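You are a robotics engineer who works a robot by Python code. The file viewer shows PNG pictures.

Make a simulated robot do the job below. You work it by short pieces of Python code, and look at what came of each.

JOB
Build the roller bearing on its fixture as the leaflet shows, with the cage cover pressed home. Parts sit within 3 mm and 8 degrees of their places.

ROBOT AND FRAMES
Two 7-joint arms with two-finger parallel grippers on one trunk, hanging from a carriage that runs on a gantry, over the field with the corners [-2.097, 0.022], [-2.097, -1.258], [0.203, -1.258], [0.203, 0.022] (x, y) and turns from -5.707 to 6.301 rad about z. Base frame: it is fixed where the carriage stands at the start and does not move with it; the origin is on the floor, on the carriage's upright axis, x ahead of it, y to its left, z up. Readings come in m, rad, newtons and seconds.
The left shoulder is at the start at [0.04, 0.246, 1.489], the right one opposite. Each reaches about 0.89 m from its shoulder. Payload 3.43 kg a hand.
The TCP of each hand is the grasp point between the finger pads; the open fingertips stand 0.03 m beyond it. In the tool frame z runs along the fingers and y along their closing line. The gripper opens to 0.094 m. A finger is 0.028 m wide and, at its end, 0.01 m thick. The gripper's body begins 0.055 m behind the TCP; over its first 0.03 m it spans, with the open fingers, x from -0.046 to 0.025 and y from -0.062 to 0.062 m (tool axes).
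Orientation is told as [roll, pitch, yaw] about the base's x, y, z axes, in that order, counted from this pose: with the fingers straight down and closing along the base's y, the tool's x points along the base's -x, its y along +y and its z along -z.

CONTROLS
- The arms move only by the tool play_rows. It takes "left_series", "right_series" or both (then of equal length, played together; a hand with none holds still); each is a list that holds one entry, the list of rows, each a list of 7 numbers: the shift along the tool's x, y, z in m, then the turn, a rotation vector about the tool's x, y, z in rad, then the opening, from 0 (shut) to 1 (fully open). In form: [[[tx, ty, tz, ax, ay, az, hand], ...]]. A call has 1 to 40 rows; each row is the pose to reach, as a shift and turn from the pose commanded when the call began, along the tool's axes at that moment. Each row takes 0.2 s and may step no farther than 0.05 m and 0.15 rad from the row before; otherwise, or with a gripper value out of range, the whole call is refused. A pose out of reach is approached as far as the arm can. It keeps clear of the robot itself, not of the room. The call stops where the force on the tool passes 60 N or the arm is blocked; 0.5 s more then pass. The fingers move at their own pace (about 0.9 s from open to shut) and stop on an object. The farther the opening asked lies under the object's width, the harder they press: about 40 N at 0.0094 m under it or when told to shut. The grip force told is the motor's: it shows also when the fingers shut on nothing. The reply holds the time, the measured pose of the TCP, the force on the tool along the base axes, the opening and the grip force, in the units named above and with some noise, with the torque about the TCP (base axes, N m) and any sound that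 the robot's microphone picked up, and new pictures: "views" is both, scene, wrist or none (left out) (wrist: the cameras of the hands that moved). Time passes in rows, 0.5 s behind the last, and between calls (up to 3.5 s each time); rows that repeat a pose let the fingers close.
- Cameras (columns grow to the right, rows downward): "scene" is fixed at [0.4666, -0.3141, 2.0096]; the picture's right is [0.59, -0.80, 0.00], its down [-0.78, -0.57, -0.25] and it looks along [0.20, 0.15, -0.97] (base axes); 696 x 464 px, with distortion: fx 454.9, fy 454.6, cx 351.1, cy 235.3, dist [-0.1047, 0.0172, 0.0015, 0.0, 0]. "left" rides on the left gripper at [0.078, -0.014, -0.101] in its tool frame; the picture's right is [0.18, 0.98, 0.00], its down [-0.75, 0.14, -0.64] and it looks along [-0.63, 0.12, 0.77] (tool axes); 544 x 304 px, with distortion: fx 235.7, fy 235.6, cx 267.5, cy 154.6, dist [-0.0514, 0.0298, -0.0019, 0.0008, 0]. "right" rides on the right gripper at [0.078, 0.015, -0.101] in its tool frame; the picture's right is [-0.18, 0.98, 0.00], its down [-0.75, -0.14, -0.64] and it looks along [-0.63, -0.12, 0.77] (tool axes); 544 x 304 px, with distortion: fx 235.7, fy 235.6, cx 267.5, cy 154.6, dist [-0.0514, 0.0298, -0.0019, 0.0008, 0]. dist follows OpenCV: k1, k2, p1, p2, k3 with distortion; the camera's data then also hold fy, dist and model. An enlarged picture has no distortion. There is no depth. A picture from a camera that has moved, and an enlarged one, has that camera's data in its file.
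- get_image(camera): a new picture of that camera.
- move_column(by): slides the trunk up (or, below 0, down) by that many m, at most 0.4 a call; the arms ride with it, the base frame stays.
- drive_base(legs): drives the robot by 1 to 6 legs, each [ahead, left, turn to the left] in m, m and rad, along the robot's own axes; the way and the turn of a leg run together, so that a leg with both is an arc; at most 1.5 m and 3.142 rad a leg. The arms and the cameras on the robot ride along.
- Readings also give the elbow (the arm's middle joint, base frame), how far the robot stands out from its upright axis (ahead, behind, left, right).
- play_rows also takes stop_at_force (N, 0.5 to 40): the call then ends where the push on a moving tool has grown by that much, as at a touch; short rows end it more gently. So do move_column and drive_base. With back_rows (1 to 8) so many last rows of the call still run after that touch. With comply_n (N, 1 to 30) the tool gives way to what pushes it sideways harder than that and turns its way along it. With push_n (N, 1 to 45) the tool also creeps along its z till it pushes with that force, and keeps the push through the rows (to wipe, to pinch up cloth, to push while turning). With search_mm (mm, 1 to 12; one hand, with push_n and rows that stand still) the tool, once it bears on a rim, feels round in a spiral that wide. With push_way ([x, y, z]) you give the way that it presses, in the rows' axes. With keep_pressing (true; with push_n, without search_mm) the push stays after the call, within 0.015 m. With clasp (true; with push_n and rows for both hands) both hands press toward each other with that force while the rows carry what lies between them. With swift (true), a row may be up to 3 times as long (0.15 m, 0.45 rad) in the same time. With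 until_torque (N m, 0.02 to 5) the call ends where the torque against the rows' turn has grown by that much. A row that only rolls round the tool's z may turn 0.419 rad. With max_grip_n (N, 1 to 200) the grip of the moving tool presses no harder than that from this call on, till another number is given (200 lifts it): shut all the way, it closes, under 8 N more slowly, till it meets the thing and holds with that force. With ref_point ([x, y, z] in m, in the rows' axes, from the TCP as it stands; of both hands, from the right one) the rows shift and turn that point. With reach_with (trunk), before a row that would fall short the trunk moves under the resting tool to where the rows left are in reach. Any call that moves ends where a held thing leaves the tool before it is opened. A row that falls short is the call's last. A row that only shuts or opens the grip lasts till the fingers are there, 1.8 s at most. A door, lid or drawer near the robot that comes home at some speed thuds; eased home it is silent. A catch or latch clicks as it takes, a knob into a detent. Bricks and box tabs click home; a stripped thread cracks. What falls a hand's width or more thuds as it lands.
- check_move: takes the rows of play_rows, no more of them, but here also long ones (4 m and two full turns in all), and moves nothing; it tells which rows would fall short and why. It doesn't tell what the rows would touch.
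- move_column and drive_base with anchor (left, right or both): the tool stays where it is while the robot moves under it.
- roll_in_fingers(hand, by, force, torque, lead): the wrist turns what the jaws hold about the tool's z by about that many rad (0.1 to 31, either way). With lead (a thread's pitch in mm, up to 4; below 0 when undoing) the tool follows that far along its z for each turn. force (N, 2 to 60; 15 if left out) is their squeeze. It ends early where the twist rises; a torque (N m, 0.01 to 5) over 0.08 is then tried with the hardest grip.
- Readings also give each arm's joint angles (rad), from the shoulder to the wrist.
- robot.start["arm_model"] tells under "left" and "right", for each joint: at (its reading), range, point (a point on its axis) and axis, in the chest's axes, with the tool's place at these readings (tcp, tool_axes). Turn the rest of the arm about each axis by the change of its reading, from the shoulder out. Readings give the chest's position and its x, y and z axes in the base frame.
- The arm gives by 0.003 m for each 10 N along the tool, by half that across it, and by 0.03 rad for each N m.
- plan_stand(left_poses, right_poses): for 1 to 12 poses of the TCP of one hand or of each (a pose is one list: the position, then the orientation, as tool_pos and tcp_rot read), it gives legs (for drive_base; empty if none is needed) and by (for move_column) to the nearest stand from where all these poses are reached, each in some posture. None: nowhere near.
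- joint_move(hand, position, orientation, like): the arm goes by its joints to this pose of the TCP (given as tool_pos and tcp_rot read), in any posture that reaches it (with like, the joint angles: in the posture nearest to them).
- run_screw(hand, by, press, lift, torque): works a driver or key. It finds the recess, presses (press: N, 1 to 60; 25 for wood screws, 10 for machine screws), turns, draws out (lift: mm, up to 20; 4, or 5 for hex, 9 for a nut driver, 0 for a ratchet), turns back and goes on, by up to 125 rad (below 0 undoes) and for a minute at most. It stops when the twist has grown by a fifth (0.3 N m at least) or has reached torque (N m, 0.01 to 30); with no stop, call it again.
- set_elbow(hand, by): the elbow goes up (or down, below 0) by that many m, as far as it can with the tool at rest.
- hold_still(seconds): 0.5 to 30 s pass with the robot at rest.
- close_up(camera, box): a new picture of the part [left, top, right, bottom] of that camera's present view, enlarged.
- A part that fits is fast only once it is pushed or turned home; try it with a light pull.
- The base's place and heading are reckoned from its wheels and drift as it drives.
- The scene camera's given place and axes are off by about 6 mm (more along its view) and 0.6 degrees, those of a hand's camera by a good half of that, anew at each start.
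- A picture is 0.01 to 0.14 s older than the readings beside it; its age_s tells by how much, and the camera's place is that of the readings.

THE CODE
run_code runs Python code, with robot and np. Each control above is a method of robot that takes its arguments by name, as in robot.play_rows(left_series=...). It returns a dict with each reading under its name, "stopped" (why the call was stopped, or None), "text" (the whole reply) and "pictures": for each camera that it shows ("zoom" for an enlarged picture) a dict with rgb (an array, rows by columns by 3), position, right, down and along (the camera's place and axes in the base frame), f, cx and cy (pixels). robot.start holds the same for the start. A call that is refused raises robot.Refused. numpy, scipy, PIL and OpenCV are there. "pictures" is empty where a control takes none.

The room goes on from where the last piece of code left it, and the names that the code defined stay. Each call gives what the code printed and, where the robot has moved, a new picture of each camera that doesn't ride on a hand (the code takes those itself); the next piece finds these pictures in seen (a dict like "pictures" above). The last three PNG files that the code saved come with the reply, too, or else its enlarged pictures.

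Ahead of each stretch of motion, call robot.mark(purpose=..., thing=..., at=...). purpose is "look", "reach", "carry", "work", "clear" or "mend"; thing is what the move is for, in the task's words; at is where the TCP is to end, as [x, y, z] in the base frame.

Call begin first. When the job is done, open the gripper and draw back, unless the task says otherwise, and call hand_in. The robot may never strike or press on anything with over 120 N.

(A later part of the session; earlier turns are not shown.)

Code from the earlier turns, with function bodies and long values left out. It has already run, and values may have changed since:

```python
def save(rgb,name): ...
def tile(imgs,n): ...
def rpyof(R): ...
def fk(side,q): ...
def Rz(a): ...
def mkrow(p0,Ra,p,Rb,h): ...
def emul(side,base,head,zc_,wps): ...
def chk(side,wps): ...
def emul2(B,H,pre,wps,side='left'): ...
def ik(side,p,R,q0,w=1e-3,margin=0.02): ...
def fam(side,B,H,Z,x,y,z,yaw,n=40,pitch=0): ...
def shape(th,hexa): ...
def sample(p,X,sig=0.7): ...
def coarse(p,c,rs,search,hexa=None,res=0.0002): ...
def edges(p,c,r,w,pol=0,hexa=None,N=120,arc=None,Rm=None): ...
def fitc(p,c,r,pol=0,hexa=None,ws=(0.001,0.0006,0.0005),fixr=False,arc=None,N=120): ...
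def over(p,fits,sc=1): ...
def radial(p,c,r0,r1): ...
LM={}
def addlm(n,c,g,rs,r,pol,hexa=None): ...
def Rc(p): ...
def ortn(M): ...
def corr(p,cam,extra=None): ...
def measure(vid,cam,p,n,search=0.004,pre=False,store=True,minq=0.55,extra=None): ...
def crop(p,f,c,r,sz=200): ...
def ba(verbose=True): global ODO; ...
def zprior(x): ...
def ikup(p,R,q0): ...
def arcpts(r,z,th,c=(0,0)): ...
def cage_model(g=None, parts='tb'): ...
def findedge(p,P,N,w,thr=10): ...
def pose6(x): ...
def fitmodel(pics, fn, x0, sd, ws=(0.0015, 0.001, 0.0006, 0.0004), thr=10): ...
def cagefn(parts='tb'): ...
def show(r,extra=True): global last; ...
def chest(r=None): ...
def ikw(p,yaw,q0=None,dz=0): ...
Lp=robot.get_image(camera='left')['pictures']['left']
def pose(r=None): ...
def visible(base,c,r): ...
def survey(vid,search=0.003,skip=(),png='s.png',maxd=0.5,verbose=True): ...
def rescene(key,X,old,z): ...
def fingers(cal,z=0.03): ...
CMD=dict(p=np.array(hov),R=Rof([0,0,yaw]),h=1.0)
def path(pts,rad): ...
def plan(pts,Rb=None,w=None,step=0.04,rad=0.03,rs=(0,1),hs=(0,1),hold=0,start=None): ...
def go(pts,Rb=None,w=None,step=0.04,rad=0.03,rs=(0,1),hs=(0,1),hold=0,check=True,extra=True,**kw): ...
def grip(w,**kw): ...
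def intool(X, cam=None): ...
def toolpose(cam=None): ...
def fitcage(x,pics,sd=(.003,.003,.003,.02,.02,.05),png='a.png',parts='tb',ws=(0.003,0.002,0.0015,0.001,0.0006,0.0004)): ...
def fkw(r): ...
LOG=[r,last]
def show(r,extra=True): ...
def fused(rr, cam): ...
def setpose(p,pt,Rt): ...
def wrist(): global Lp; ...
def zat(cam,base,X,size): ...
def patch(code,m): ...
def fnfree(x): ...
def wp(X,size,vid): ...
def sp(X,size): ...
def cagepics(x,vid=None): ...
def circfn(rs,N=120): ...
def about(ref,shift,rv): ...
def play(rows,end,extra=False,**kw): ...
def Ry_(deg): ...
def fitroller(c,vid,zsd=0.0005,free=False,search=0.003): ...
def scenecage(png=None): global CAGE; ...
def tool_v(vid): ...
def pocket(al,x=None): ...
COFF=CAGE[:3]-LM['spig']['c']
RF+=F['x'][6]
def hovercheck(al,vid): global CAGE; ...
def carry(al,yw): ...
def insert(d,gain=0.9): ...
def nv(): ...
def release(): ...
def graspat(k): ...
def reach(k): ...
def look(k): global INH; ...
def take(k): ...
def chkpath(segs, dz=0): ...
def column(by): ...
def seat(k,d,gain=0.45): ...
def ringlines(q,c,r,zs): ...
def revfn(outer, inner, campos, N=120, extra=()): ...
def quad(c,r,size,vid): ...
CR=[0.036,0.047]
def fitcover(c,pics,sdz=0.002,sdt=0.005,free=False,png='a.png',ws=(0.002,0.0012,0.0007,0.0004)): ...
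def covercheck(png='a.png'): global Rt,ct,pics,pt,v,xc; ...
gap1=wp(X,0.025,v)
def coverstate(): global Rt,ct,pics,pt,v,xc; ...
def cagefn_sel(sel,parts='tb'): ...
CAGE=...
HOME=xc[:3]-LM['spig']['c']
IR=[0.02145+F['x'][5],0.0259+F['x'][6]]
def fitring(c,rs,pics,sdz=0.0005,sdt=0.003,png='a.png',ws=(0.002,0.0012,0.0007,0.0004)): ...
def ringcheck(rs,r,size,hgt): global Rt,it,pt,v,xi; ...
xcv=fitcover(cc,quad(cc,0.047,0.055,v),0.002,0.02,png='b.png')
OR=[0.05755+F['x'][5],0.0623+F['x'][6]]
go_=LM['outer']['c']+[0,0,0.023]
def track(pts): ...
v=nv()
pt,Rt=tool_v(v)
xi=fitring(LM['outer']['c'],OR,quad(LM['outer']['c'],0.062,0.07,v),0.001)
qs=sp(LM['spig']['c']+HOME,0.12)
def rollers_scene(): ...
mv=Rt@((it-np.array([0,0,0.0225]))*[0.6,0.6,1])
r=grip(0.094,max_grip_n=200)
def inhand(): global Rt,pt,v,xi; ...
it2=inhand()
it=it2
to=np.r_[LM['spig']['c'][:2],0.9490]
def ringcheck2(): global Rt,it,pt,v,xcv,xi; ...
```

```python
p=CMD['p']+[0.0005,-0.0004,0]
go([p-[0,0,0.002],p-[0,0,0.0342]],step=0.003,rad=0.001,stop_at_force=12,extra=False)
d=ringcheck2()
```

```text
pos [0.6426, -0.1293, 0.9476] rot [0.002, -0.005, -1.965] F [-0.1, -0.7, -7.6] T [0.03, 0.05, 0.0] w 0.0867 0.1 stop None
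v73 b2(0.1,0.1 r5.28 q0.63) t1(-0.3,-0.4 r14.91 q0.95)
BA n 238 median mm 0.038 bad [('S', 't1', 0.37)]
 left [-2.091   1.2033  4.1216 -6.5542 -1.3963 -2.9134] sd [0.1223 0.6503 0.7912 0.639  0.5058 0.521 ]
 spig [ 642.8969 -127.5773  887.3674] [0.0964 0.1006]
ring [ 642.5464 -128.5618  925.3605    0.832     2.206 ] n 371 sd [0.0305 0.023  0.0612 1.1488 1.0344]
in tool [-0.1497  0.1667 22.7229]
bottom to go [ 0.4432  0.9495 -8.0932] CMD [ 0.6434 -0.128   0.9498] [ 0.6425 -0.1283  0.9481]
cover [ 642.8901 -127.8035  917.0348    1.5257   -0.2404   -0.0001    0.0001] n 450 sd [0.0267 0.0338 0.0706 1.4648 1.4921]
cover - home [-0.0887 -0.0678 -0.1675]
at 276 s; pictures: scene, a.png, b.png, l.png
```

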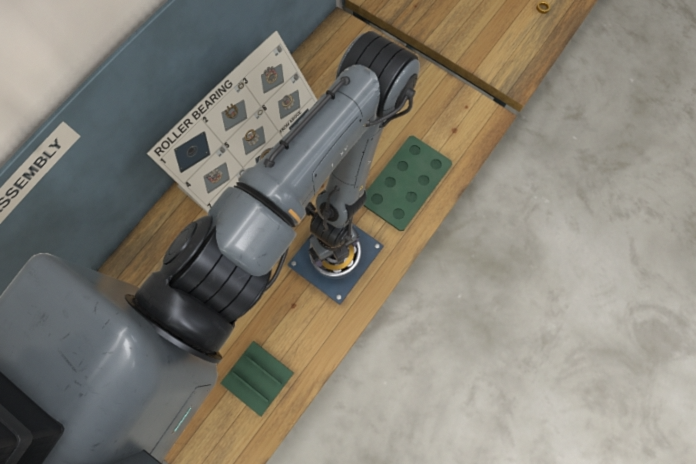

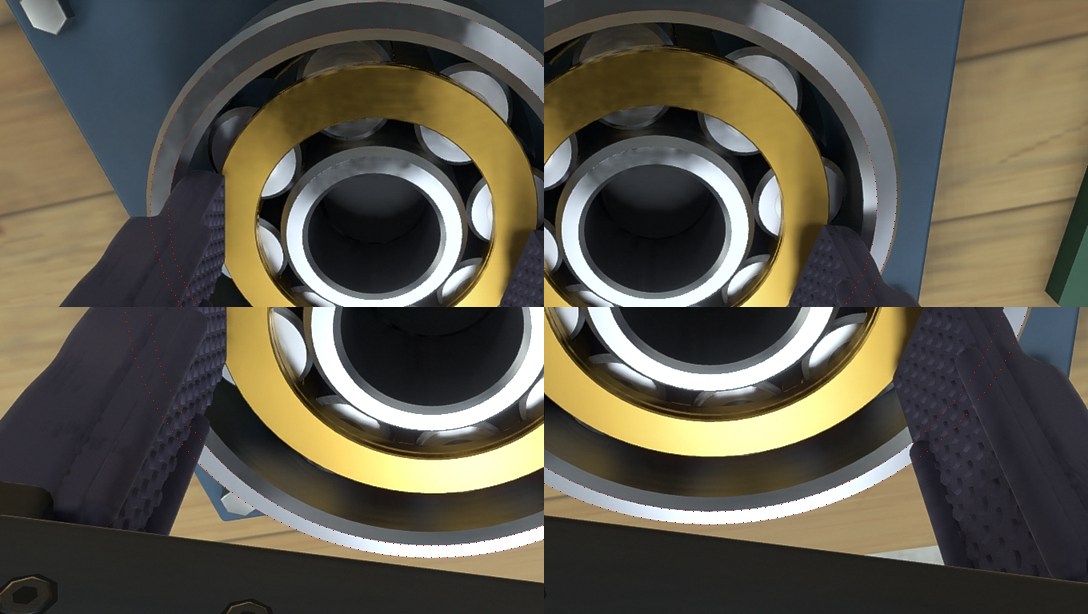

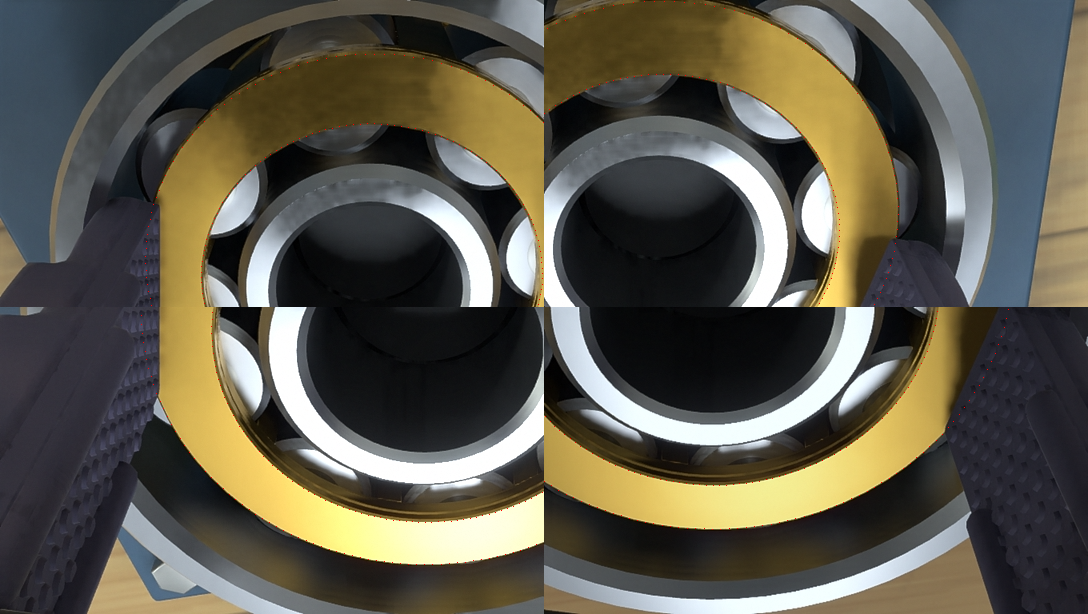

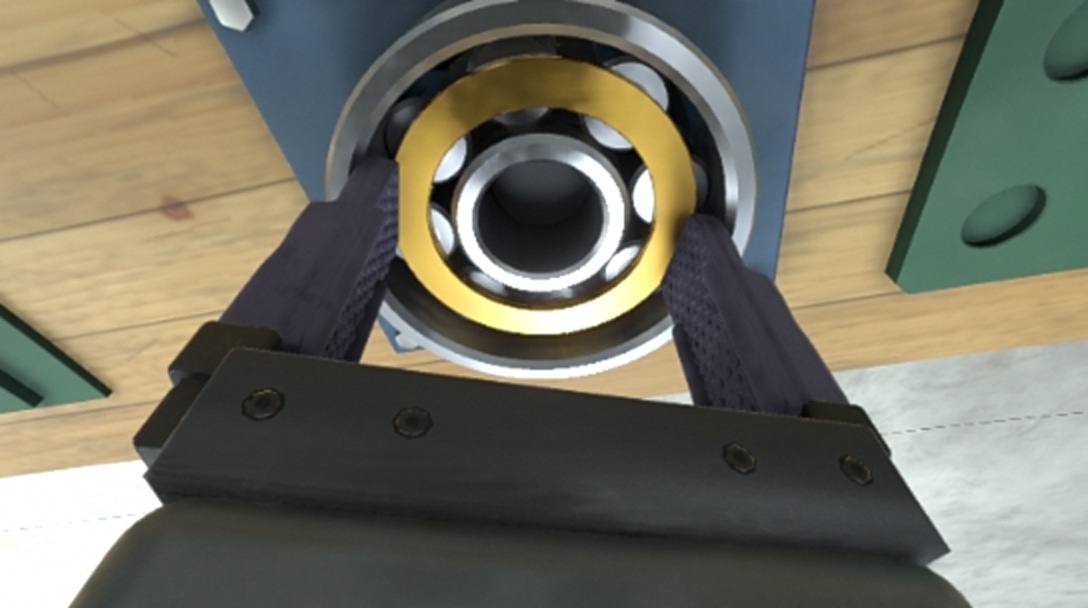

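```python
rows=[[0,0,z_,0,0,0,w_/0.094] for z_,w_ in ((0.0015,0.091),(0.003,0.091),(0.003,0.088),(0.003,0.088),(0.003,0.088),(0.003,0.085),(0.003,0.082),(0.003,0.082))]
r=play(rows,dict(p=CMD['p']-[0,0,0.003],R=CMD['R'],h=0.082/0.094))
it=np.array([0,0,0.0308])
d=ringcheck2()
```

```text
pos [0.6442, -0.1291, 0.9487] rot [0.0, -0.004, -1.965] F [0.1, -0.1, 0.5] T [-0.02, 0.03, -0.01] w 0.0826 0.1 stop None
v74 b2(0.1,-1.0 r5.31 q0.98) t1(0.6,-1.0 r14.94 q0.93)
BA n 240 median mm 0.038 bad [('S', 't1', 0.37)]
 left [-2.0904  1.2122  4.1    -6.5452 -1.3954 -2.9222] sd [0.1222 0.6503 0.791  0.6386 0.5056 0.5206]
 spig [ 642.9043 -127.5837  887.3933] [0.0961 0.1004]
ring [ 642.4132 -127.7421  917.0993   -0.2005    1.0318] n 364 sd [0.0312 0.0243 0.0627 1.1729 1.1525]
in tool [-0.4156 -1.0001 31.096 ]
bottom to go [0.5344 0.1667 0.194 ] CMD [ 0.6434 -0.128   0.9468] [ 0.6435 -0.1277  0.9482]
cover [ 643.0695 -127.7562  917.2612    3.7191    1.2851   -0.0001    0.0001] n 448 sd [0.0266 0.0342 0.0757 1.5079 1.4985]
cover - home [ 0.0833 -0.0142  0.033 ]
at 280 s; pictures: scene, a.png, b.png, l.png
```

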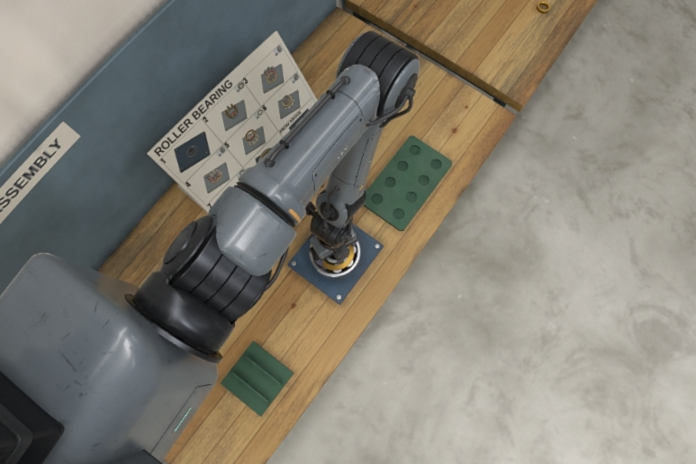

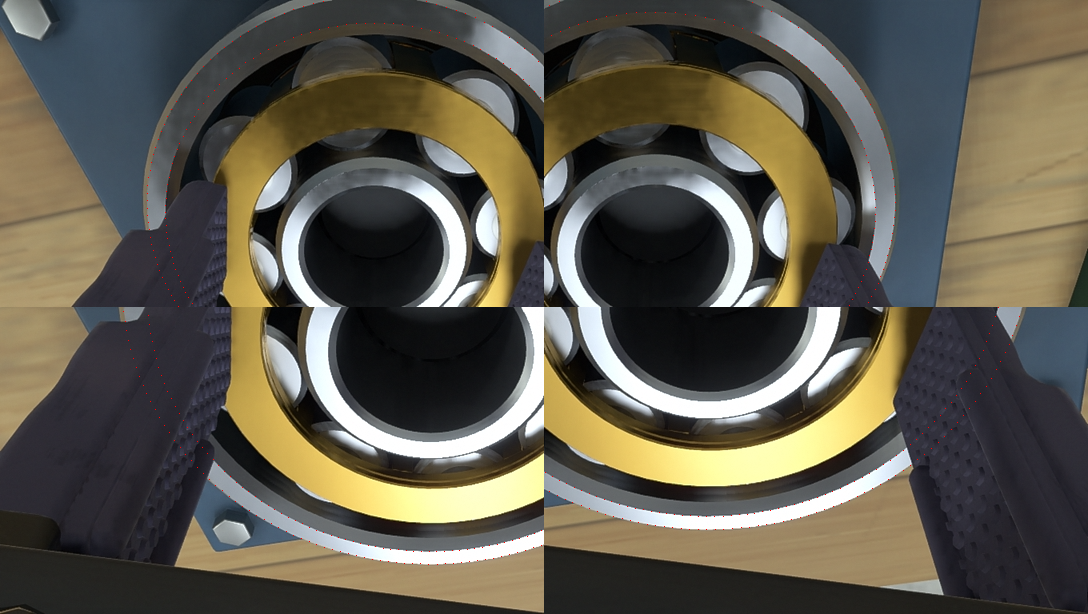

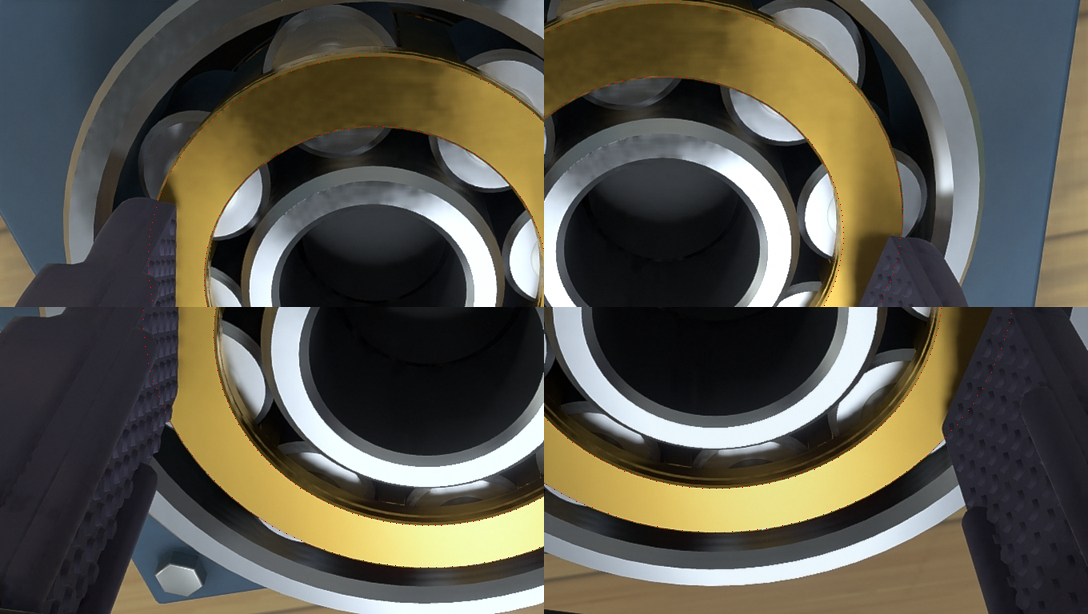

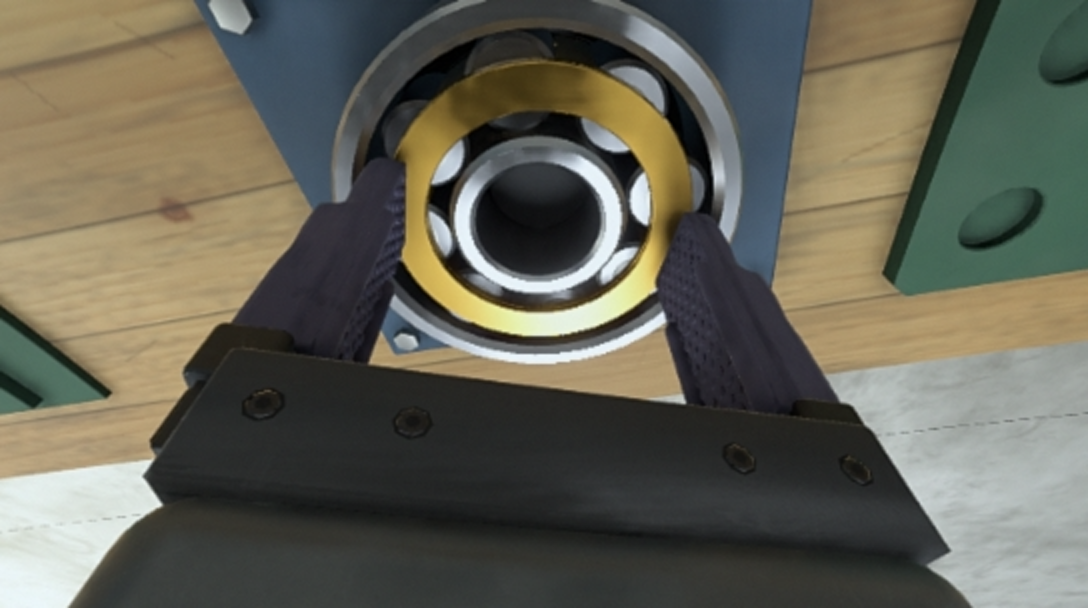

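```python
xin=fitring(LM['spig']['c']+[0,0,0.0299],IR,quad(LM['spig']['c']+[0,0,0.0299],0.026,0.035,v),0.002,0.02,png=None);print('inner off',(xin[:3]-LM['spig']['c'])*1e3)
a_=CAGE[5]+np.radians(-45);X=LM['spig']['c']+COFF+0.036*np.array([np.cos(a_),np.sin(a_),0])
save(tile([gap1['rgb'],wp(X,0.025,v)['rgb']],2),'b.png')
end=np.array([0.80,-0.02,1.09])
robot.mark(purpose='clear',thing='outer ring',at=end.tolist())
go([np.r_[CMD['p'][:2],1.01],end],w=0.094,rad=0.035,hs=(0.15,0.6))
qs=sp(LM['spig']['c']+HOME,0.16);save(over(qs,[],2),'c.png')
for nm,rs in (('cover',CR),('inner',IR),('outer',OR)):
    F=fitmodel([qs],circfn([(rs[0],0),(rs[1],0)],180),np.r_[LM['spig']['c']+[0,0,0.0297],0,0],[.002,.002,1e-6,1e-6,1e-6]);print(nm,(F['x'][:2]-LM['spig']['c'][:2])*1e3,F['n'])
RO=rollers_scene()
print([(r_['clock'],l) for r_ in LOG for l in r_['text'].split('\n') if 'heard' in l])
```

```text
ring [ 642.6039 -127.8402  917.1899   -0.3425    0.1241] n 633 sd [0.0159 0.0433 0.0816 1.76   1.8649]
inner off [-0.3004 -0.2565 29.7967]
pos [0.8011, -0.0216, 1.0906] rot [0.001, 0.001, -1.962] F [0.2, -0.6, 0.5] T [0.02, -0.01, 0.01] w 0.0936 0.1 stop None
  q [-0.726, 2.046, -1.497, 2.0, 0.661, 0.012, 1.175] elb [0.7644, -0.1936, 1.5844] chest [0.1972, -0.1008, 1.4887] t 282.0
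cover [0.4173 0.312 ] 150
inner [-0.2784  0.0638] 332
outer [-0.4441  0.1442] 296
0 rho 40.78 ang -1.0 n 109 | 45 rho 40.67 ang -1.2 n 111 | 90 rho 41.02 ang -1.1 n 112 | 135 rho 40.85 ang -1.3 n 116 | 180 rho 41.62 ang -1.1 n 115 | 225 rho 41.63 ang -1.4 n 115 | 270 rho 41.35 ang -1.3 n 118 | 315 rho 40.57 ang -1.2 n 118 | 
[(124.4, 'heard: snap'), (130.2, 'heard: pop'), (138.5, 'heard: snap'), (145.7, 'heard: pop'), (151.9, 'heard: snap'), (167.3, 'heard: pop'), (172.8, 'heard: snap')]
at 282 s; pictures: scene, b.png, c.png
```

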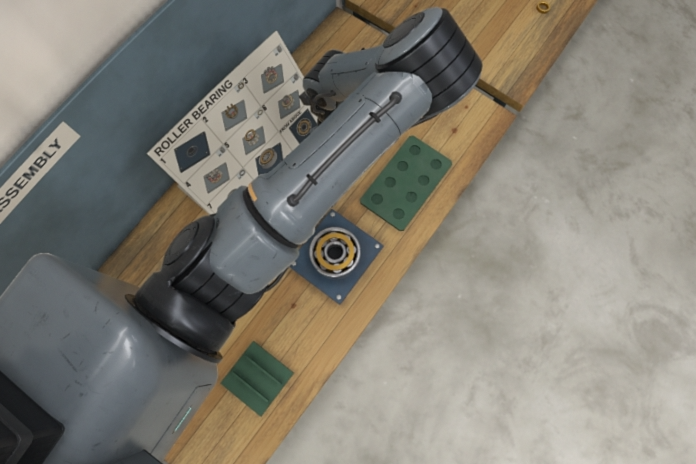

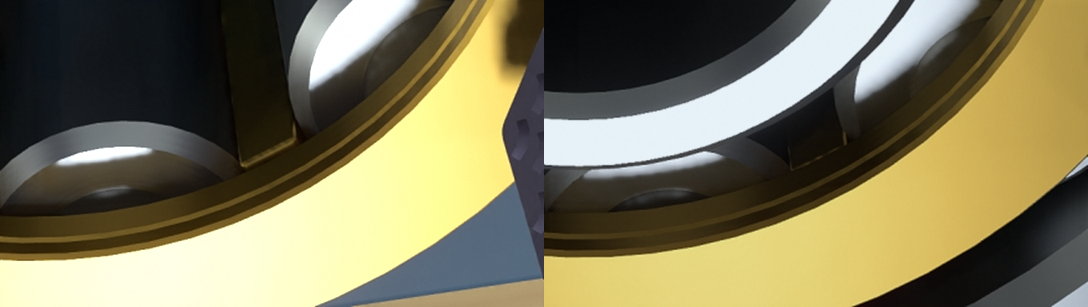

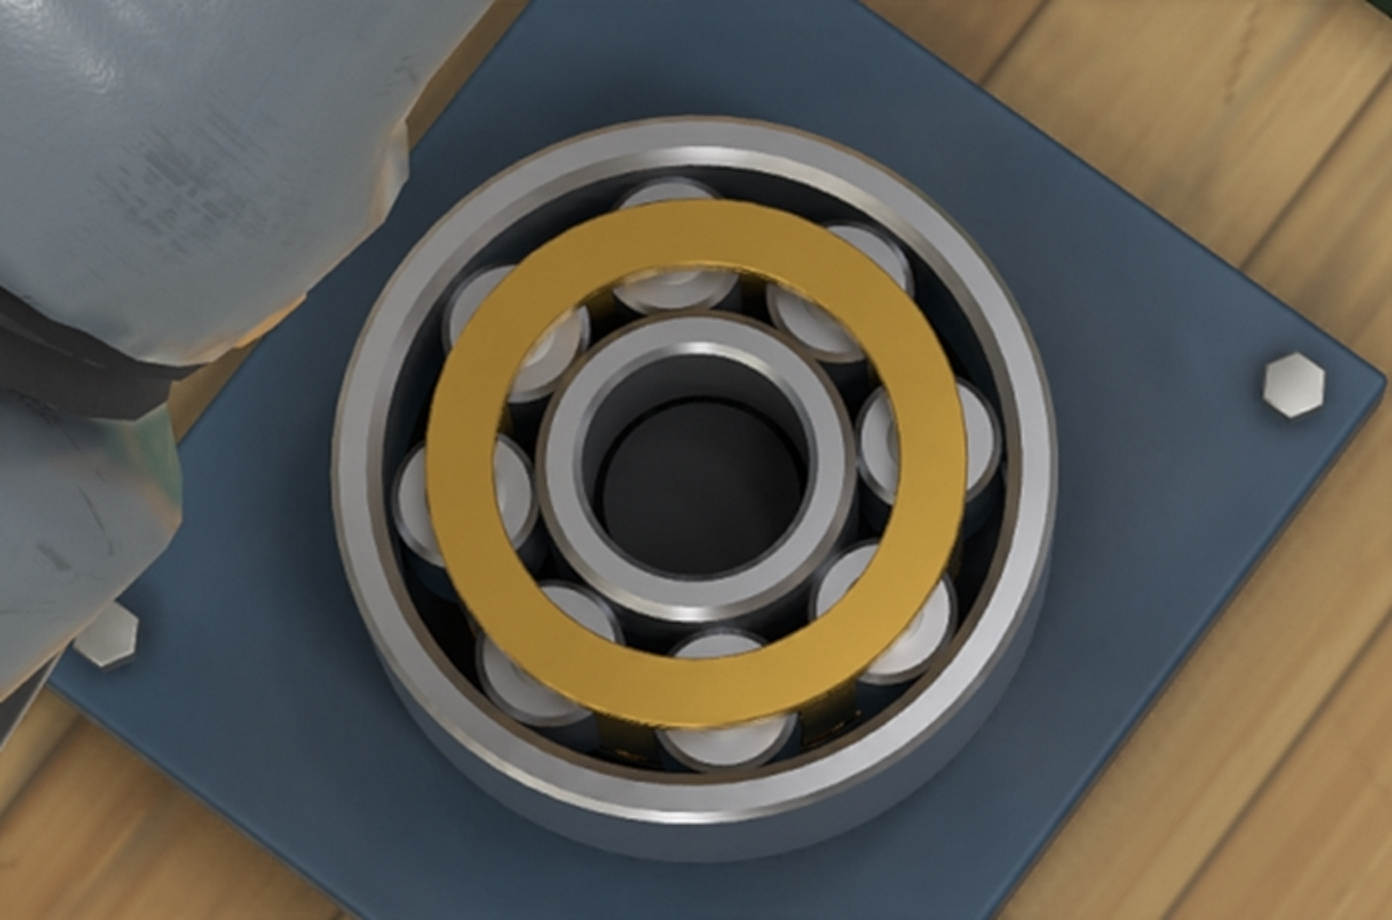

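```python
v=nv();survey(v,png=None,skip=('spig',));ba(False)
cc=LM['spig']['c']+HOME;pp=quad(cc,0.055,0.06,v);qs=sp(cc,0.14)
a=fitcover(cc,pp+[qs],0.002,0.02,png=None,ws=(0.0015,0.001,0.0007,0.0004));b=fitring(cc,IR,pp+[qs],0.002,0.02,png=None);c=fitring(cc,OR,pp+[qs],0.002,0.02,png=None)
print('heights over spigot: cover, inner, outer',[(round((k_[2]-LM['spig']['c'][2])*1e3,2)) for k_ in (a,b,c)],'home',HOME[2]*1e3)
save(over(wp(cc-[0,0,0.012],0.15,v),[],2),'a.png')
```

```text
v75 b0(0.7,-0.4 r5.18 q0.96) b1(0.7,-0.1 r5.21 q0.95) b3(0.9,-0.6 r5.26 q0.96) t0(0.7,0.1 r15.07 q0.81) t1(0.6,0.1 r15.01 q0.87) t2(0.5,0.1 r15.03 q0.83) t4(0.4,-0.0 r14.99 q0.88) t6(0.4,-0.1 r14.96 q0.91) t7(0.4,-0.1 r14.95 q0.90)
BA n 249 median mm 0.038 bad [('S', 't1', 0.36)]
 left [-2.0674  1.2133  4.0653 -6.6405 -1.5432 -2.9196] sd [0.1209 0.6494 0.7899 0.6044 0.4951 0.5091]
 spig [ 642.9131 -127.5787  887.4376] [0.0952 0.0996]
cover [ 643.0336 -127.3629  917.8247   -0.2527   -2.9521   -0.0001    0.    ] n 399 sd [0.0205 0.0229 0.0494 1.5638 1.9621]
ring [ 642.514  -127.6277  917.5209   -4.5406   -2.3206] n 722 sd [0.0141 0.0151 0.04   2.0414 2.4127]
ring [ 642.2705 -127.5313  917.4847   -1.781    -1.845 ] n 533 sd [0.0165 0.0193 0.044  1.0363 1.1651]
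heights over spigot: cover, inner, outer [np.float64(30.39), np.float64(30.08), np.float64(30.05)] home 29.83488793397182
at 282 s; pictures: a.png
```

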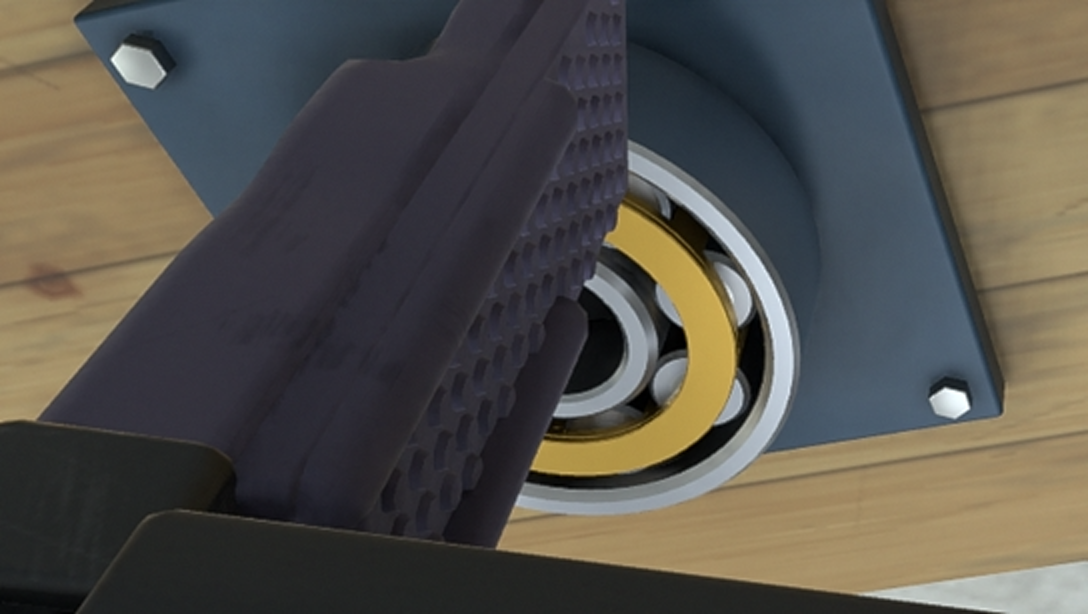

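Request:
hand_in()

```text
Handed in.
```

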